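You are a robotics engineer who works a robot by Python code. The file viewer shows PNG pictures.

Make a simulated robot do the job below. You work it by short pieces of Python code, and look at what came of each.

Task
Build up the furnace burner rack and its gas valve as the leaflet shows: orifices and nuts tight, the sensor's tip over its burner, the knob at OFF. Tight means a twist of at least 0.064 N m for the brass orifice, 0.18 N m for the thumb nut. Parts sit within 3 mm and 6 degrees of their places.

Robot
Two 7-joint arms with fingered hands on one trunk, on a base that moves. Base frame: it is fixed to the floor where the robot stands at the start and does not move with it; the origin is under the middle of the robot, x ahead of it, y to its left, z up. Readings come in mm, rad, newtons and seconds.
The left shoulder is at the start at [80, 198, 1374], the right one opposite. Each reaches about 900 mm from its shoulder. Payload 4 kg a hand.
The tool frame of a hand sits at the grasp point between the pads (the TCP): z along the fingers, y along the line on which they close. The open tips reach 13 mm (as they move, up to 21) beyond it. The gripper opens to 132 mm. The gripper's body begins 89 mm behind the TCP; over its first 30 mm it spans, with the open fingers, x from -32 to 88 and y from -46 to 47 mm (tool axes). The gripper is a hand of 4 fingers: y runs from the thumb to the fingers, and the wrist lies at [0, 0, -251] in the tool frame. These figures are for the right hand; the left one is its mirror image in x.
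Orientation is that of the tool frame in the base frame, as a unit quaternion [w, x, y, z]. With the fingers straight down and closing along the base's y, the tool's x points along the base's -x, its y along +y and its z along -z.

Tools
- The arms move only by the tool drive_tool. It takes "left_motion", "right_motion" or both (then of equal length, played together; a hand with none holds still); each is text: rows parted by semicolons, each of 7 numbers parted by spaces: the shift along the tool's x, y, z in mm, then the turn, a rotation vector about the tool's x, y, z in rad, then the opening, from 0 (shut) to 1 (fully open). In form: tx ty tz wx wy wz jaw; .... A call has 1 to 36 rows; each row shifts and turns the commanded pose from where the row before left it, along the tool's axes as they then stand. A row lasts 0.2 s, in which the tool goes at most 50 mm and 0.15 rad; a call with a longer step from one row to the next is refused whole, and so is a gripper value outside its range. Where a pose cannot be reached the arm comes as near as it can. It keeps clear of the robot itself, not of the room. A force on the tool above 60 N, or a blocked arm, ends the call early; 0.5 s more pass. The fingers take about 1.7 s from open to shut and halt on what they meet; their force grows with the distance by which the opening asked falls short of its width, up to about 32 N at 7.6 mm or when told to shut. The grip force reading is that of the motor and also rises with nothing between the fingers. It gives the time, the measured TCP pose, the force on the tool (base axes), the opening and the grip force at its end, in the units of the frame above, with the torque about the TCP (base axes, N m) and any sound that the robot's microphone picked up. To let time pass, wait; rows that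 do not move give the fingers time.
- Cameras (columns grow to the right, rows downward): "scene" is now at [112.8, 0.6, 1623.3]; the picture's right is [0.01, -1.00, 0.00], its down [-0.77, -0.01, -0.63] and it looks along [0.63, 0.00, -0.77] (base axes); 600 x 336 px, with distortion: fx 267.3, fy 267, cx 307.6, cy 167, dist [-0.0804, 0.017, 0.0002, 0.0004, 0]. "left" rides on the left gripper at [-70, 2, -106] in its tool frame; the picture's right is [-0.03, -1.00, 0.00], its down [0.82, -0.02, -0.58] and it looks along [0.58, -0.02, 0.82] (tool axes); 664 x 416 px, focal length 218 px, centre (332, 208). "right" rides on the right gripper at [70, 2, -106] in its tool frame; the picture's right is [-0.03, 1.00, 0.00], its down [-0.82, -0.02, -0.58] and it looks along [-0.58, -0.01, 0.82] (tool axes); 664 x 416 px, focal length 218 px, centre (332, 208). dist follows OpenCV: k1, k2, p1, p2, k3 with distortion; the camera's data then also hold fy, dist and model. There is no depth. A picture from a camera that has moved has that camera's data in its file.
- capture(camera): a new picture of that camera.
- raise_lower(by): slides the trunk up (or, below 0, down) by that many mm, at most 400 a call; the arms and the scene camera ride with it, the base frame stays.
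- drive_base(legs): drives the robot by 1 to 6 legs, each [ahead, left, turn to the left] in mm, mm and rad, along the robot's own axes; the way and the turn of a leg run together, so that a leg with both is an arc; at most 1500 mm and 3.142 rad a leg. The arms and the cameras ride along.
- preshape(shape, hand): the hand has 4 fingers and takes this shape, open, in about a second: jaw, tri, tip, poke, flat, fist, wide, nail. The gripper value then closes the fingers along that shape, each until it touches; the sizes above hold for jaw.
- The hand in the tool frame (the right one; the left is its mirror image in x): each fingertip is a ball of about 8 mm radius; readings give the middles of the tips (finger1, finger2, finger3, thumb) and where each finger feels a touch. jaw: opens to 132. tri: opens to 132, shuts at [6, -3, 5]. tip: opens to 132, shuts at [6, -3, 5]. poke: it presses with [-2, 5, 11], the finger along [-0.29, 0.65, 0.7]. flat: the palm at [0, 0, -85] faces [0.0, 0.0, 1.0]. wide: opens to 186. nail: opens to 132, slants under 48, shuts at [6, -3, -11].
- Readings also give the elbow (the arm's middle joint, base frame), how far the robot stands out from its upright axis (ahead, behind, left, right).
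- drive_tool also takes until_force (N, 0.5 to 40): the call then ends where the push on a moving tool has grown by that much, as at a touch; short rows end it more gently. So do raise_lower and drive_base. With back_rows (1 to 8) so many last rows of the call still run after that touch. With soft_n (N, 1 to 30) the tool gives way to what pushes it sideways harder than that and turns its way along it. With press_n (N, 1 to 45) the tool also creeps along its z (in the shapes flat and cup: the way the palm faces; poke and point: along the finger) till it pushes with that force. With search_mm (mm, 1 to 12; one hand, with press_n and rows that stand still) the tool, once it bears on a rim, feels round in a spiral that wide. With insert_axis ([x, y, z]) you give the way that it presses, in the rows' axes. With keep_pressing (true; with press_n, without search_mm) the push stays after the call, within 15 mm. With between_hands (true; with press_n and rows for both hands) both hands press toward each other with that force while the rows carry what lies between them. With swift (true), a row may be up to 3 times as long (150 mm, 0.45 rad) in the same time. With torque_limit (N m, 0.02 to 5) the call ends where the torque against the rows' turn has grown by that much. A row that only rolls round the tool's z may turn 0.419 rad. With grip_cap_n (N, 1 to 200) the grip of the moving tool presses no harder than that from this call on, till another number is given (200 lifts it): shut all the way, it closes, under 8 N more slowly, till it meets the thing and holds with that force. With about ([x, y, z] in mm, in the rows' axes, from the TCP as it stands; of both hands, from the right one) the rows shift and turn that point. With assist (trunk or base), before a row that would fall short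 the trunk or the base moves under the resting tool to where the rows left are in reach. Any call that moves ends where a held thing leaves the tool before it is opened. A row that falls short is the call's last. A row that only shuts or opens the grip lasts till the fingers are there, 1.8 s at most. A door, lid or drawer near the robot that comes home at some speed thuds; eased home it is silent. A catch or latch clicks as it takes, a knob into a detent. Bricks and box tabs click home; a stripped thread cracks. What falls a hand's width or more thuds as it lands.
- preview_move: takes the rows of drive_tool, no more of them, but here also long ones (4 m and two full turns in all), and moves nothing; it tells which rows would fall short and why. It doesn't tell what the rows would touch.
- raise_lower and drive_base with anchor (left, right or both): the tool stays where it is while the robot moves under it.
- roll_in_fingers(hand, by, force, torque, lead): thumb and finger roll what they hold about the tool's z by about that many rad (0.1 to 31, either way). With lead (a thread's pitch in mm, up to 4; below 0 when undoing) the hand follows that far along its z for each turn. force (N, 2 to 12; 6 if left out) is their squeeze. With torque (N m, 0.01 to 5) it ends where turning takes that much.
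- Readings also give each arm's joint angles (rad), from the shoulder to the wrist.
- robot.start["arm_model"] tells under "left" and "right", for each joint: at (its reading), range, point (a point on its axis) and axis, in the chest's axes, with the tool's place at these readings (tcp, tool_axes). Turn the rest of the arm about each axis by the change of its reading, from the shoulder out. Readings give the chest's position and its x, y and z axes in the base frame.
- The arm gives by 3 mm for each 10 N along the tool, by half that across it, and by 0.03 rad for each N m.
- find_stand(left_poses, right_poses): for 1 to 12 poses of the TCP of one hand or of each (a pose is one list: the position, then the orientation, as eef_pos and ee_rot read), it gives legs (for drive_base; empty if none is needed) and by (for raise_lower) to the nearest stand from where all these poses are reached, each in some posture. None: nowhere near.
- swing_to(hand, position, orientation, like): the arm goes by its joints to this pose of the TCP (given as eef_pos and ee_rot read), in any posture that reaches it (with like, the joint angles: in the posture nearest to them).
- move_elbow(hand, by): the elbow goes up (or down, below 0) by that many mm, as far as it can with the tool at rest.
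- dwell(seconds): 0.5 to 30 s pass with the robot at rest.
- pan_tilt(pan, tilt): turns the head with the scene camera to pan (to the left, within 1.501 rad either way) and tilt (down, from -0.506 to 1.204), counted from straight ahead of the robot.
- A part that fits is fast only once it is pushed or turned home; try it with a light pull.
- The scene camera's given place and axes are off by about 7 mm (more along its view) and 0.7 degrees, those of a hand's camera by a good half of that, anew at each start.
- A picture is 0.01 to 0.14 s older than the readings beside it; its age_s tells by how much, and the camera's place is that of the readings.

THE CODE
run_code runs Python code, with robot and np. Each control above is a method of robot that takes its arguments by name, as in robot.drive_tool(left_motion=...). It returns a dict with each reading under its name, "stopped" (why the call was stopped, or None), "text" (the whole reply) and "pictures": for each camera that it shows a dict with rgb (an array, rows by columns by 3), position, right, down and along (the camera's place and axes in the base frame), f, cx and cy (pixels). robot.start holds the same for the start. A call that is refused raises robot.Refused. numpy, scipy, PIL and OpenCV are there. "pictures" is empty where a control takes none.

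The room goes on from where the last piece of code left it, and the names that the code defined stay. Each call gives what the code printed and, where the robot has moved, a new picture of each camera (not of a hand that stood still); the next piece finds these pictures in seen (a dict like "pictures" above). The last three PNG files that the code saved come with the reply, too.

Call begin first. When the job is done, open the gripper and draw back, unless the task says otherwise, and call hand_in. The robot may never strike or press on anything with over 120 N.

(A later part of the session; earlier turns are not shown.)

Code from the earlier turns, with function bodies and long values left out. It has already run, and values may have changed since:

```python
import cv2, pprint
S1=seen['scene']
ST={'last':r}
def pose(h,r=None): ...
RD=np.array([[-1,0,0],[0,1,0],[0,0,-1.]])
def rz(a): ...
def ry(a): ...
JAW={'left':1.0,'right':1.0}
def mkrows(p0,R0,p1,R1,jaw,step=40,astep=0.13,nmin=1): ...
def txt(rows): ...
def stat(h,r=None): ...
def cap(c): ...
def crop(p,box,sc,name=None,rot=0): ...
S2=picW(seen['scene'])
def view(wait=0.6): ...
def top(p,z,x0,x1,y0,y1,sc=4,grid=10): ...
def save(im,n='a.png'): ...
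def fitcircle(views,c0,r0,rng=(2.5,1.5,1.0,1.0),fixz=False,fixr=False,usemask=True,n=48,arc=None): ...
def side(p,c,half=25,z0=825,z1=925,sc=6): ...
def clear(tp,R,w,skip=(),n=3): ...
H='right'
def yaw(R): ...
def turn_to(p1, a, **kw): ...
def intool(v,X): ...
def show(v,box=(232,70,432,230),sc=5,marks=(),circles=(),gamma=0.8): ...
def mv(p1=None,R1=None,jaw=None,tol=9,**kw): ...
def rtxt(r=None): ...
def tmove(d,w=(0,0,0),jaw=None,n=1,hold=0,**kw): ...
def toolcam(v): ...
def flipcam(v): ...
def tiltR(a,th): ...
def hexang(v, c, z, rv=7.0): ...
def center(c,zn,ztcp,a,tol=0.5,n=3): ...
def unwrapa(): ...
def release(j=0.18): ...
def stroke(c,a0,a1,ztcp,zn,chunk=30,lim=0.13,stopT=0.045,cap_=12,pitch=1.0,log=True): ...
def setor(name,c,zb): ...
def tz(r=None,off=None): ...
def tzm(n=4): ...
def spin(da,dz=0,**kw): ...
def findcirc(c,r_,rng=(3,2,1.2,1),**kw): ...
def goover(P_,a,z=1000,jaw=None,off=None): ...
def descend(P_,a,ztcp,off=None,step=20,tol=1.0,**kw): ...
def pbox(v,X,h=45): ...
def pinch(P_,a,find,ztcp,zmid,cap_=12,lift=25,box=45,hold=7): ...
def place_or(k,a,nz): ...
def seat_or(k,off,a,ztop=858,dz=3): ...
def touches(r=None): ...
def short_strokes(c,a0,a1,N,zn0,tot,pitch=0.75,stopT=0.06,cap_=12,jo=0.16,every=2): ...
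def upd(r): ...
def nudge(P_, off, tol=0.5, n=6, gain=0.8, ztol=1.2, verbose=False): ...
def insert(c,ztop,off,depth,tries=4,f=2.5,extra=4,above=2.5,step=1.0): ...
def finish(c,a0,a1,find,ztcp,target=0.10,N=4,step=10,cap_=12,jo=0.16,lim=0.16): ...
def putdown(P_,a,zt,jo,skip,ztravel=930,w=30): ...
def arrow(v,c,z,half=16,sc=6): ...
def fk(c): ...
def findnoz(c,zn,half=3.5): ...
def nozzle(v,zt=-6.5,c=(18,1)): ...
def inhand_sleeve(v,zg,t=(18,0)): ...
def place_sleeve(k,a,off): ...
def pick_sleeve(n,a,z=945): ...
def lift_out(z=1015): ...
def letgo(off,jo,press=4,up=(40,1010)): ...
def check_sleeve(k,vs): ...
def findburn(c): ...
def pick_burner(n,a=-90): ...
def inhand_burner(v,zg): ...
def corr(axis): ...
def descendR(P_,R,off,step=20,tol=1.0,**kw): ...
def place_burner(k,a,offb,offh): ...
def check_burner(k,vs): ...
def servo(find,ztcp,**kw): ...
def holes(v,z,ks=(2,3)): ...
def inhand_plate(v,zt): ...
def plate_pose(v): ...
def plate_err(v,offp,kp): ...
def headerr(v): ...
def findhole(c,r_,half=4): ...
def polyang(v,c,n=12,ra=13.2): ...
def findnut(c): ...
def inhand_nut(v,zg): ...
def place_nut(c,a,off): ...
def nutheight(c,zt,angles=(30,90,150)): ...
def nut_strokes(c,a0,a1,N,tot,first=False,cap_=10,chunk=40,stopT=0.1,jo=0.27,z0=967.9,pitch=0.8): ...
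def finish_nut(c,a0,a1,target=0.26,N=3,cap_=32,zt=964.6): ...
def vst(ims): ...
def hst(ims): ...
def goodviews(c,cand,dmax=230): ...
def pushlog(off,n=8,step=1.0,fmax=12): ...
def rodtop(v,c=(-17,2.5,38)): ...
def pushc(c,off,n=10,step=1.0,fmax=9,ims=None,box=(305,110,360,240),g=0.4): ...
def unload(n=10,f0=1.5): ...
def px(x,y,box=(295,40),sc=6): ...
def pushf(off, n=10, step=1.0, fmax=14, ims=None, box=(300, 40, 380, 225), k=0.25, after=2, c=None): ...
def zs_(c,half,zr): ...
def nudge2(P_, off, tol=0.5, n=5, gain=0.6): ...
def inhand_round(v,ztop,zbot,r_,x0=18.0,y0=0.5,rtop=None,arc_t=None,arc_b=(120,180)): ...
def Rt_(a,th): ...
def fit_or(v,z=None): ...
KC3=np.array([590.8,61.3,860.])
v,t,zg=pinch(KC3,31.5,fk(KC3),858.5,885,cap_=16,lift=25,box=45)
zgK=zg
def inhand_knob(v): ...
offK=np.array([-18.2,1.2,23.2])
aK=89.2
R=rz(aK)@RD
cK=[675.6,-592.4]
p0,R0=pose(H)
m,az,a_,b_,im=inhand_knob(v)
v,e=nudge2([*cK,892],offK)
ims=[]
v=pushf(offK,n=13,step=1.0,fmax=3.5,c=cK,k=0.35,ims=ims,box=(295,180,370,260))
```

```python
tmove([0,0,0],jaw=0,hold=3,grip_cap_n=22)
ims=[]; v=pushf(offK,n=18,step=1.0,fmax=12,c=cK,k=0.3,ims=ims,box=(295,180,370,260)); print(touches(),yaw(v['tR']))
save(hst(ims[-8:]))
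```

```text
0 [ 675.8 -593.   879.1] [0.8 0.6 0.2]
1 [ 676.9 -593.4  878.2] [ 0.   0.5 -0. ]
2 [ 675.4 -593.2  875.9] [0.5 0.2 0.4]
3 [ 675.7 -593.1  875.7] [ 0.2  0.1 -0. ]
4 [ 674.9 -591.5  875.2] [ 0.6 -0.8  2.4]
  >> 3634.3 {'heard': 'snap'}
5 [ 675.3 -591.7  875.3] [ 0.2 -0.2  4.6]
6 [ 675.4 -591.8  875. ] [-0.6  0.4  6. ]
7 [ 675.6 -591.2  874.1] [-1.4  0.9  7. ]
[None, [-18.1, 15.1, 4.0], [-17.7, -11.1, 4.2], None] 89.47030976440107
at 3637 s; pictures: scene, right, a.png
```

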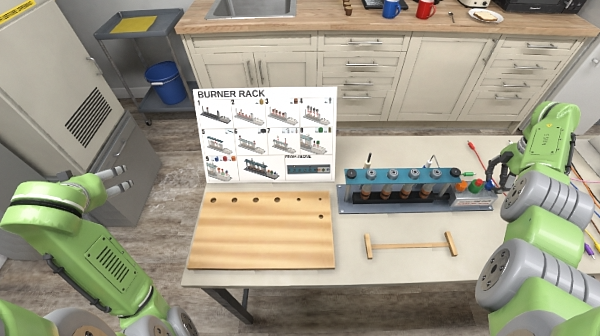

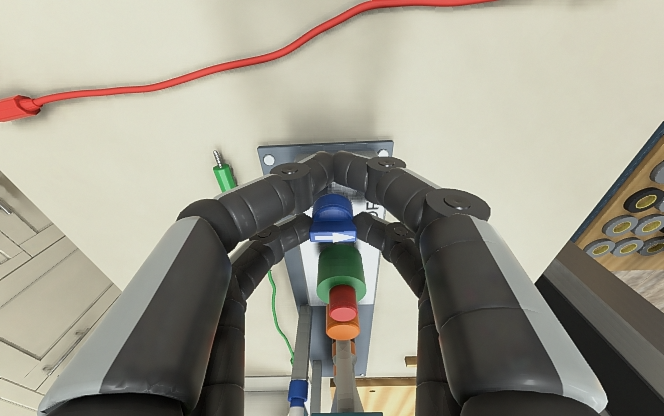

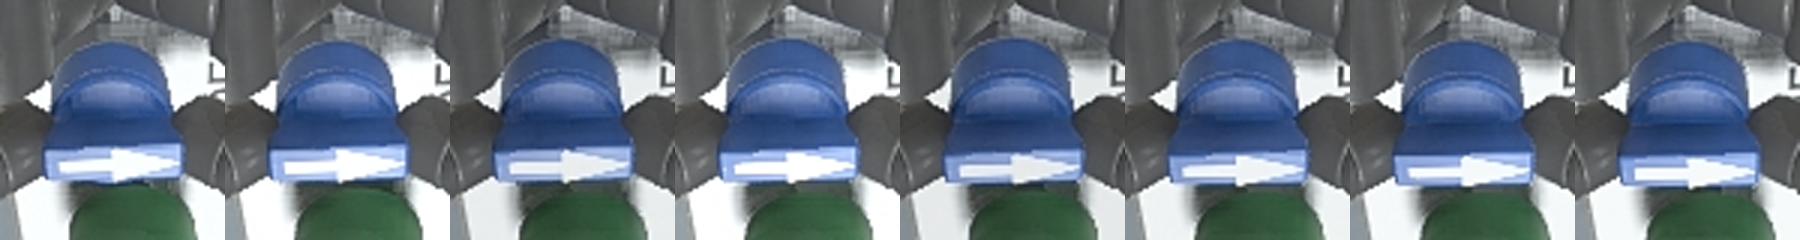

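```python
v=pushf(offK,n=2,step=1.0,fmax=10,k=0.3)
unload()
tmove([0,0,0],jaw=0.3,hold=5); FV=[view()]; print(touches(),ST['last']['right_mean force'])
tmove([0,0,-45],n=6); FV.append(view())
p0,R0=pose(H); mv([p0[0],p0[1],975],R0,jaw=0.55); turn_to([676,-545,985],89); FV.append(view())
turn_to([660,-575,985],0); turn_to([640,-560,950],0); FV.append(view())
turn_to([700,-575,960],0); FV.append(view())
for p in FV:
    try:
        m,az,L_=arrow(p,cK,900.5); print(m.round(1),round(az%360,1),round(L_,1))
    except Exception as e: print(e)
save(vst([hst([top(p,900.5,640,705,-625,-560,6) for p in FV[:3]]),hst([top(p,900.5,640,705,-625,-560,6) for p in FV[3:]])]),'a.png')
save(show(FV[3],(232,100,452,230),6),'b.png')
```

```text
0 [ 675.7 -591.   874. ] [-1.7 -0.5  7.9]
1 [ 675.5 -591.   873.8] [-0.3  0.2  8.6]
unloaded [ 0.9 -0.7 -0.4] [ 677.  -609.6  900.4]
None [0.1, 0.03, -0.21]
[ 674.6 -589.7  900.5] 180.2 22.2
[ 675.  -590.   900.5] 180.0 22.3
[ 673.  -592.5  900.5] 272.4 27.8
[ 677.1 -592.4  900.5] 179.7 22.2
[ 676.2 -593.1  900.5] 179.7 21.8
at 3658 s; pictures: scene, right, a.png, b.png
```

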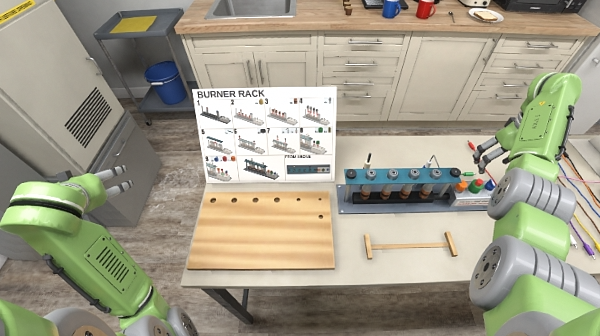

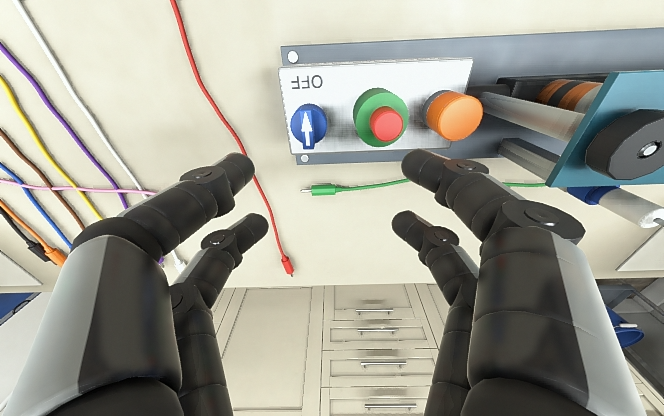

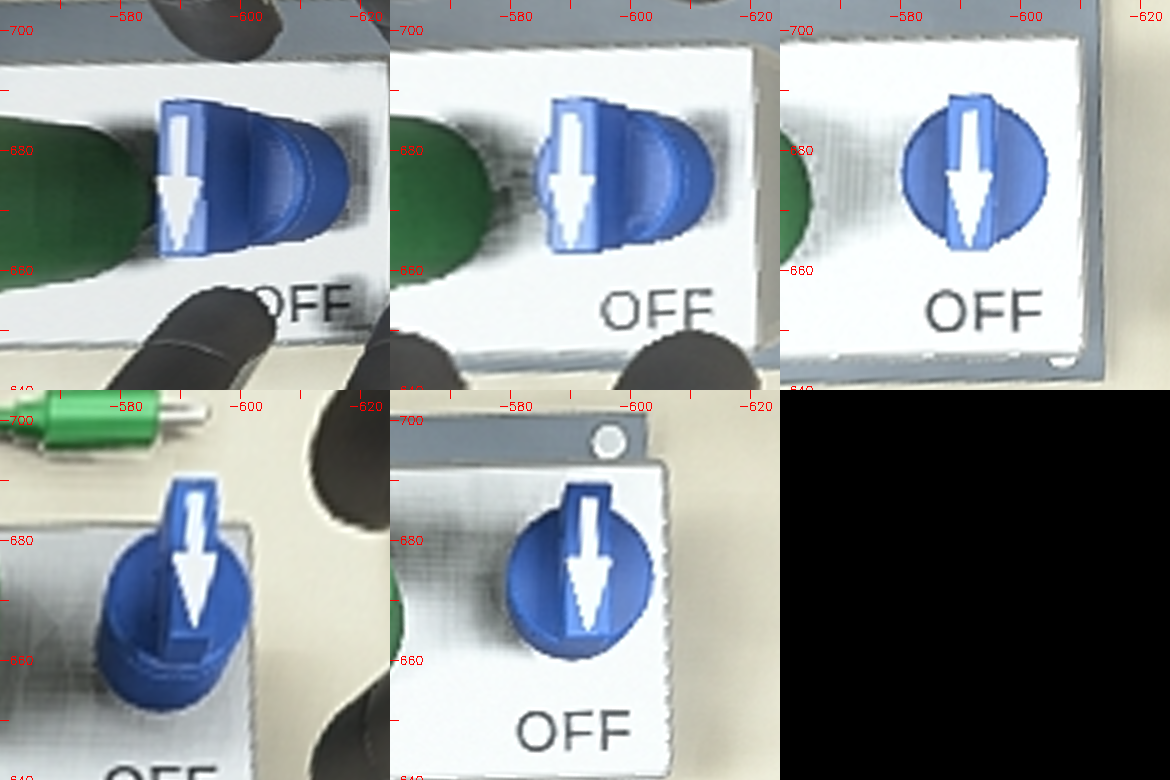

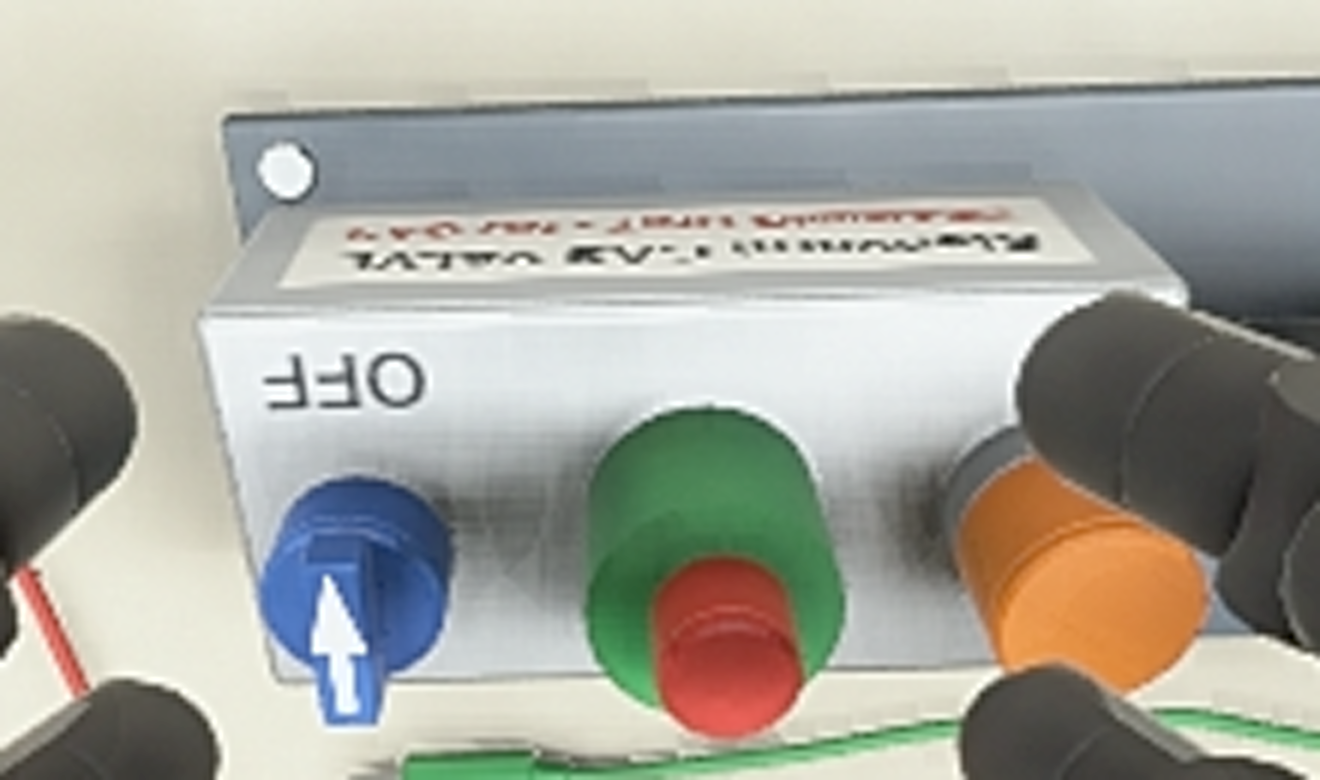

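```python
turn_to([600,-570,975],0); mv([575,-570,940],RD,jaw=0.9,hold=3)
Rl=RD@ry(-30)
r=robot.preview_move(right_motion=txt(mkrows(*pose(H),np.array([590,-565,888.]),Rl,JAW[H],30,0.13))); print(r['text'])
mv([590,-565,888],Rl,until_force=4); v=view(); stat(H); FV.append(v); print(v['position'])
save(hst([side(v,c,22,868,928,11) for c in ([670.5,-494.3],[671.2,-542.3],[675.6,-592.4])]),'a.png')
```

```text
every row is in reach
right fingertips at the last pose, as now bent (base frame): [[1263.0, -96.0, 875.0], [1267.0, -65.0, 894.0], [1400.0, -89.0, 894.0], [1394.0, -120.0, 876.0]]
right t 3664.7 p [ 590.5 -565.2  888.8] z [ 0.498  0.005 -0.867] y [-0.008  1.     0.002] F [-0.   0.7  0.8] T [0.03 0.01 0.02] w 118.7 g 0.1 stop None
[ 490.552 -563.632  937.607]
at 3665 s; pictures: scene, right, a.png
```

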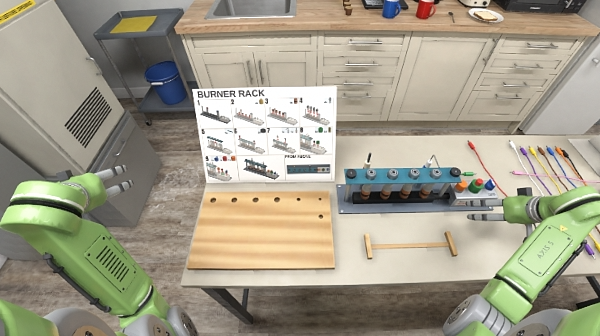

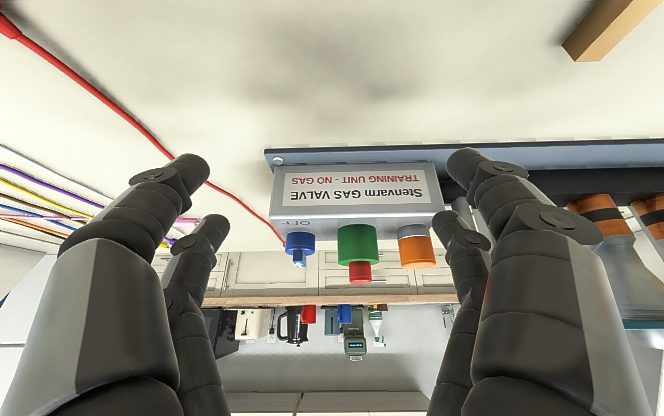

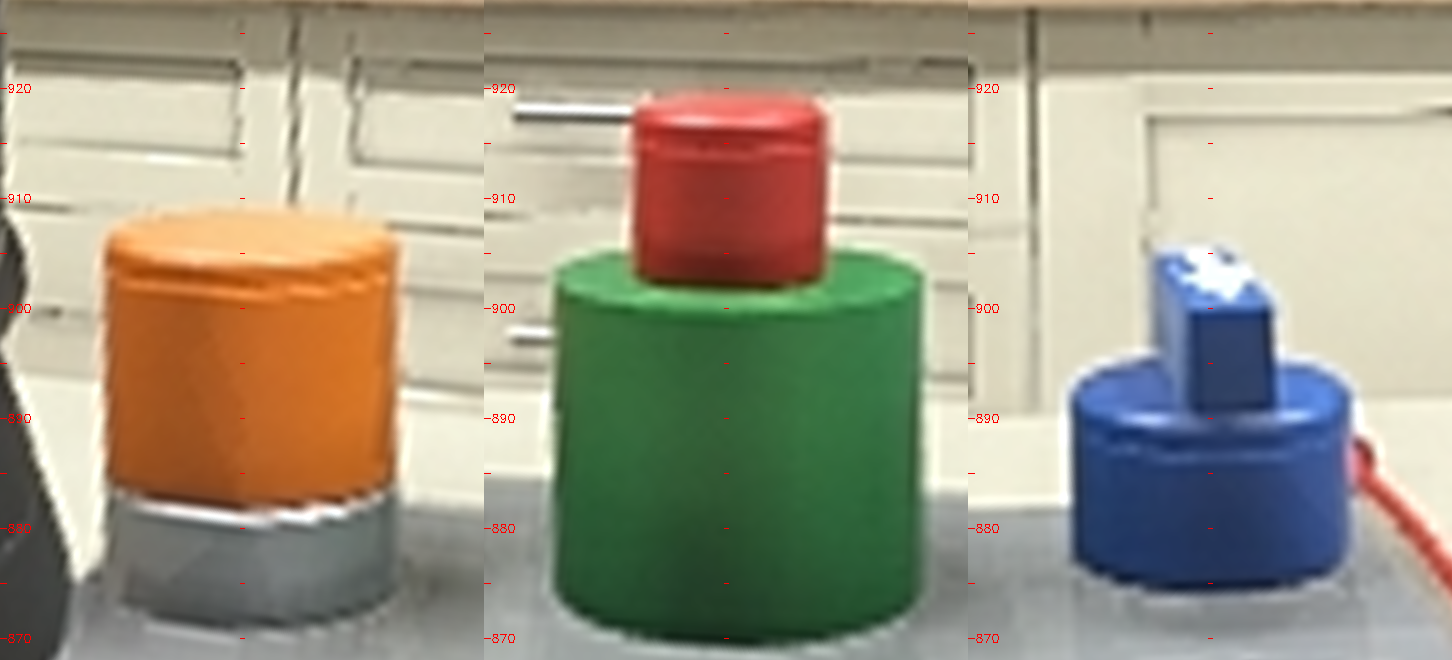

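```python
mv([570,-565,905],Rl); upd(robot.raise_lower(by=70)); stat(H)
Rl2=RD@ry(-25); EV=[]
for y in (-400,-300,-210):
    t=np.array([570,y,945.])
    r=robot.preview_move(right_motion=txt(mkrows(*pose(H),t,Rl2,JAW[H],40,0.13)))
    if not r['text'].startswith('every'): print(r['text']); break
    mv(t,Rl2,until_force=5); EV.append(view())
save(vst([np.ascontiguousarray(cv2.resize(p['rgb'][90:330,130:534][::-1,::-1],None,fx=2.5,fy=2.5,interpolation=cv2.INTER_CUBIC)) for p in EV]),'a.png')
```

```text
right t 3666.8 p [ 569.9 -566.2  973. ] z [ 0.499  0.002 -0.866] y [0.002 1.    0.003] F [ 0.4  0.2 -0.4] T [-0.    0.02 -0.04] w 118.7 g 0.0 stop None
at 3685 s; pictures: scene, right, left, a.png
```

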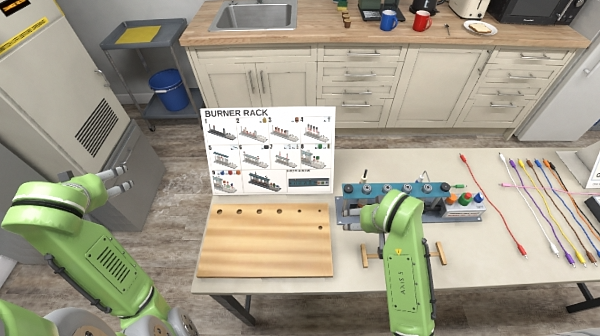

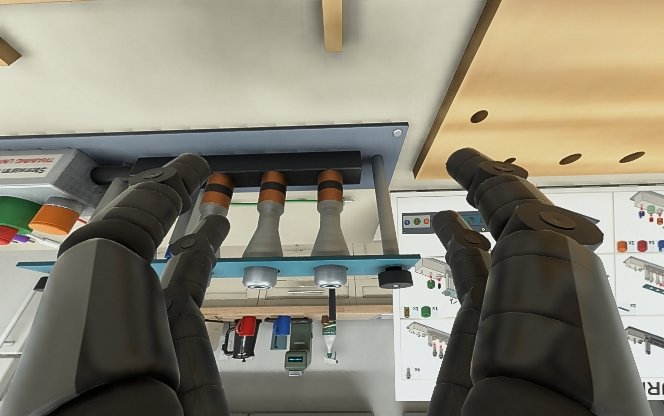

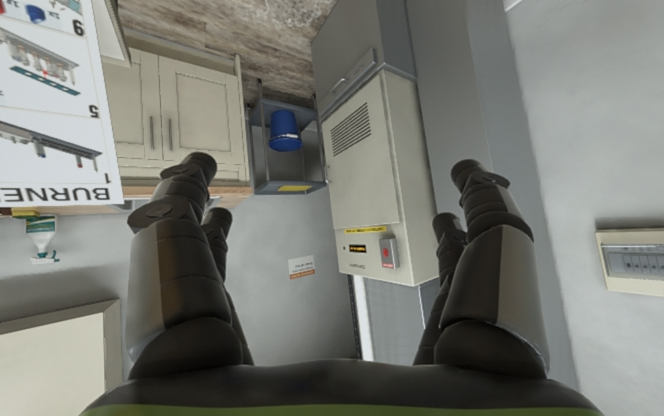

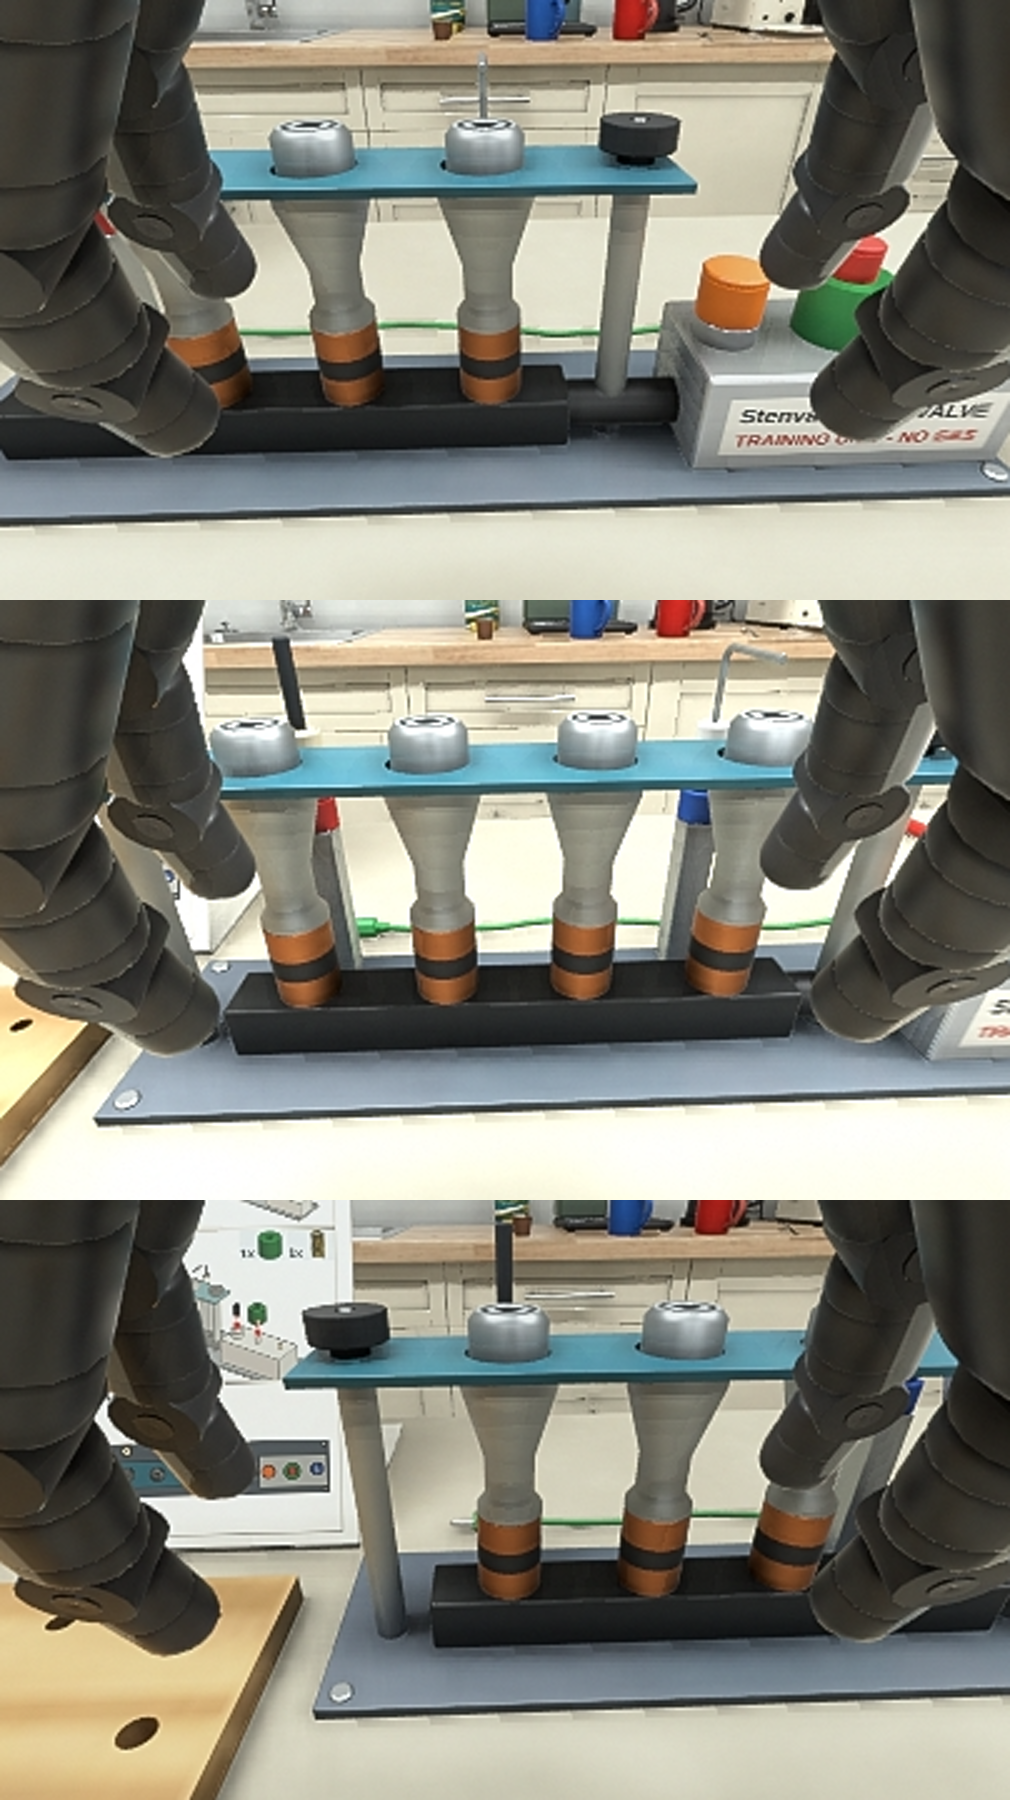

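```python
mv([560,-300,1030],Rl2,jaw=1.0)
for t in ([530,-520,1090],[470,-640,1110]):
    r=robot.preview_move(right_motion=txt(mkrows(*pose(H),np.array(t,float),Rl2,JAW[H],40,0.13)))
    if not r['text'].startswith('every'): print(r['text']); break
    mv(t,Rl2,hold=2)
upd(robot.dwell(seconds=2)); stat(H); stat('left')
s=cap('scene'); crop(s,(170,90,600,300),3.5,'a.png')
try: crop(S2 if isinstance(S2,dict) else S1,(0,0,600,336),2,'b.png')
except Exception as e: print(e)
```

```text
right t 3692.1 p [ 468.6 -641.5 1110.3] z [ 0.424  0.    -0.906] y [0.001 1.    0.001] F [-0.7 -1.1 -0.1] T [ 0.02  0.   -0.04] w 131.9 g 0.2 stop None
left t 3692.1 p [ 541.4  439.7 1141.5] z [ 0.59   0.495 -0.638] y [ 0.545 -0.827 -0.137] F [-0.3 -0.9  0.4] T [-0.    0.01  0.  ] w 132.0 g 0.0 stop None
at 3692 s; pictures: scene, right, a.png, b.png
```

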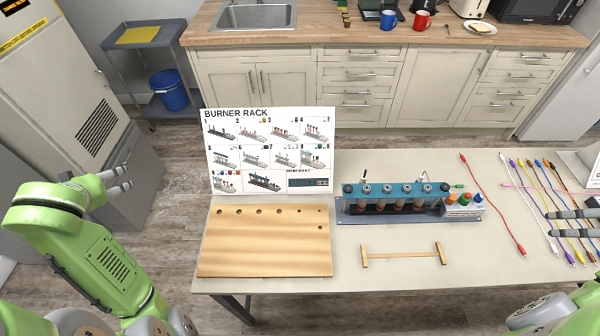

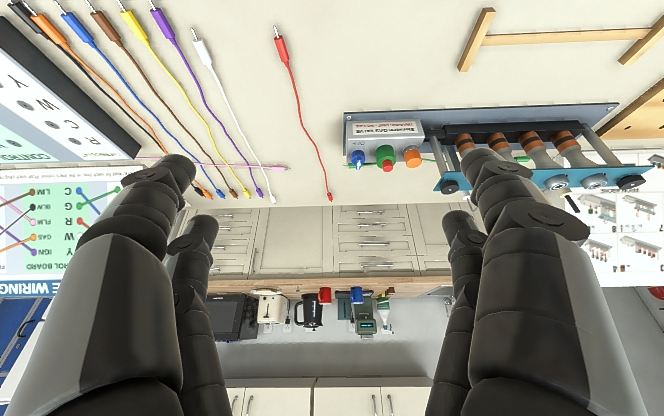

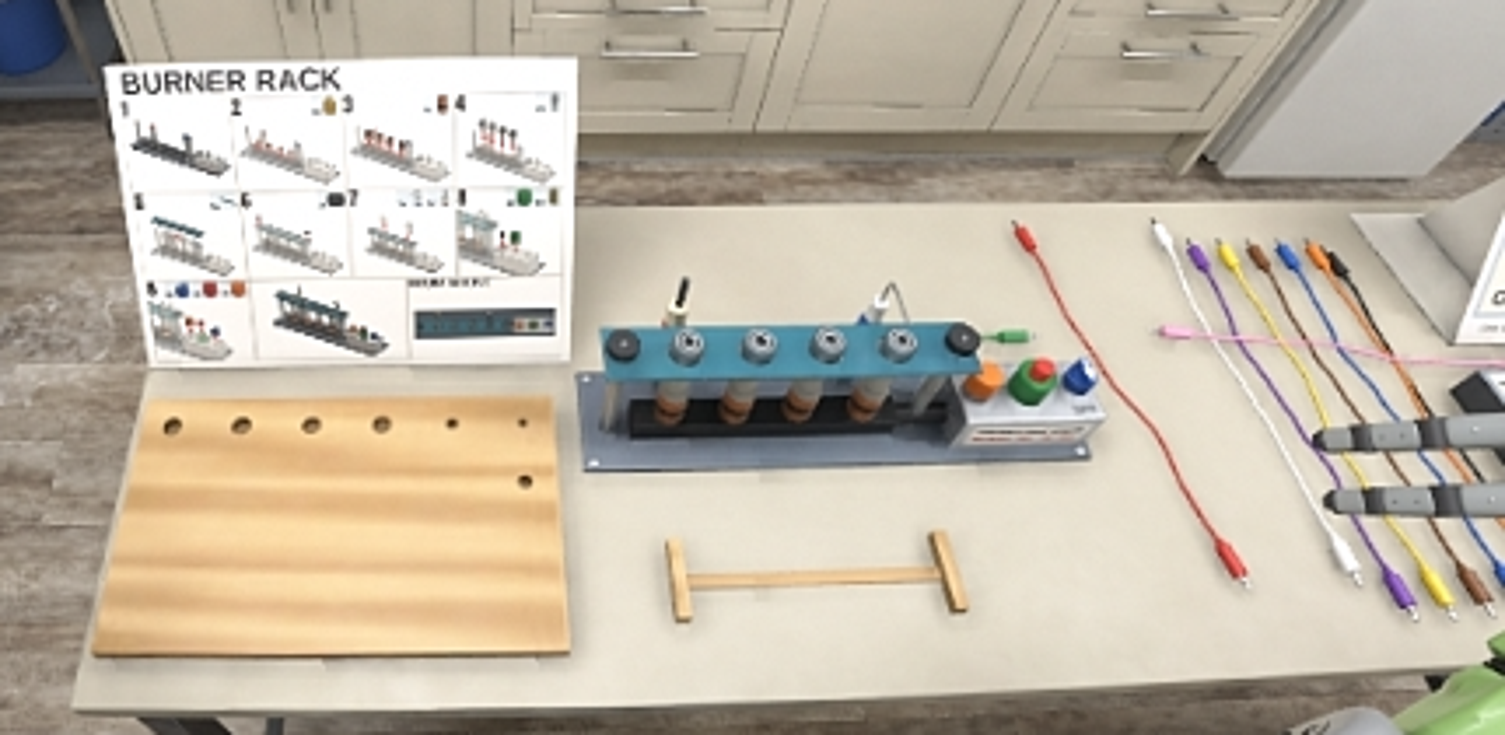

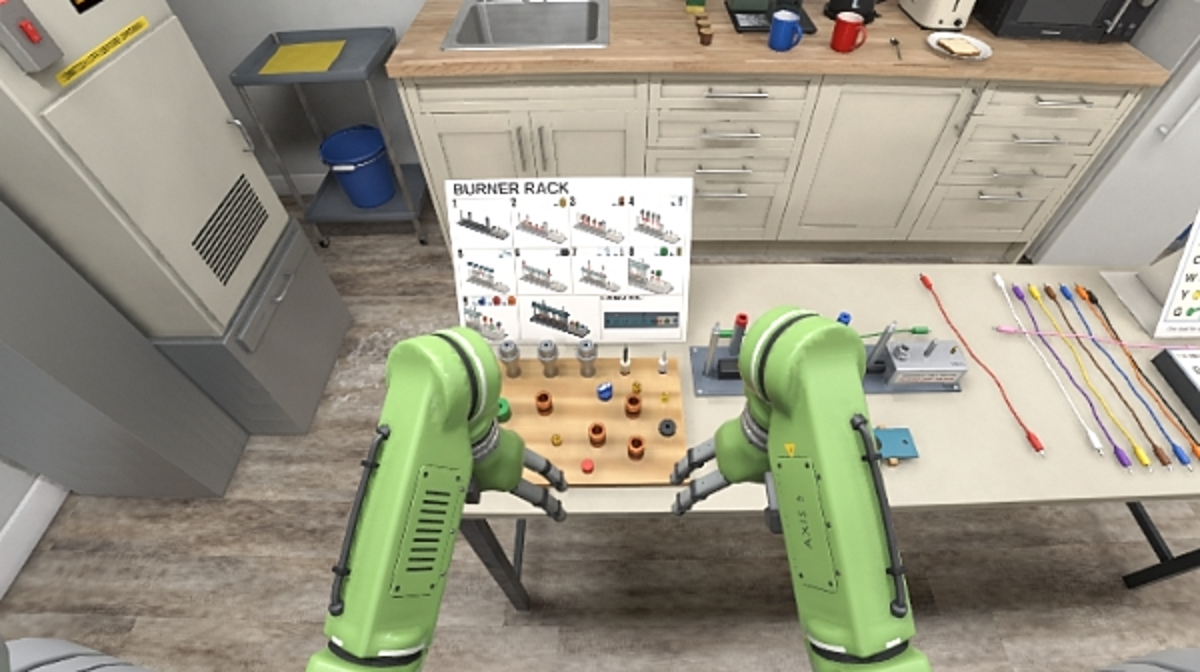

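Request:
hand_in()

```text
Handed in.
```

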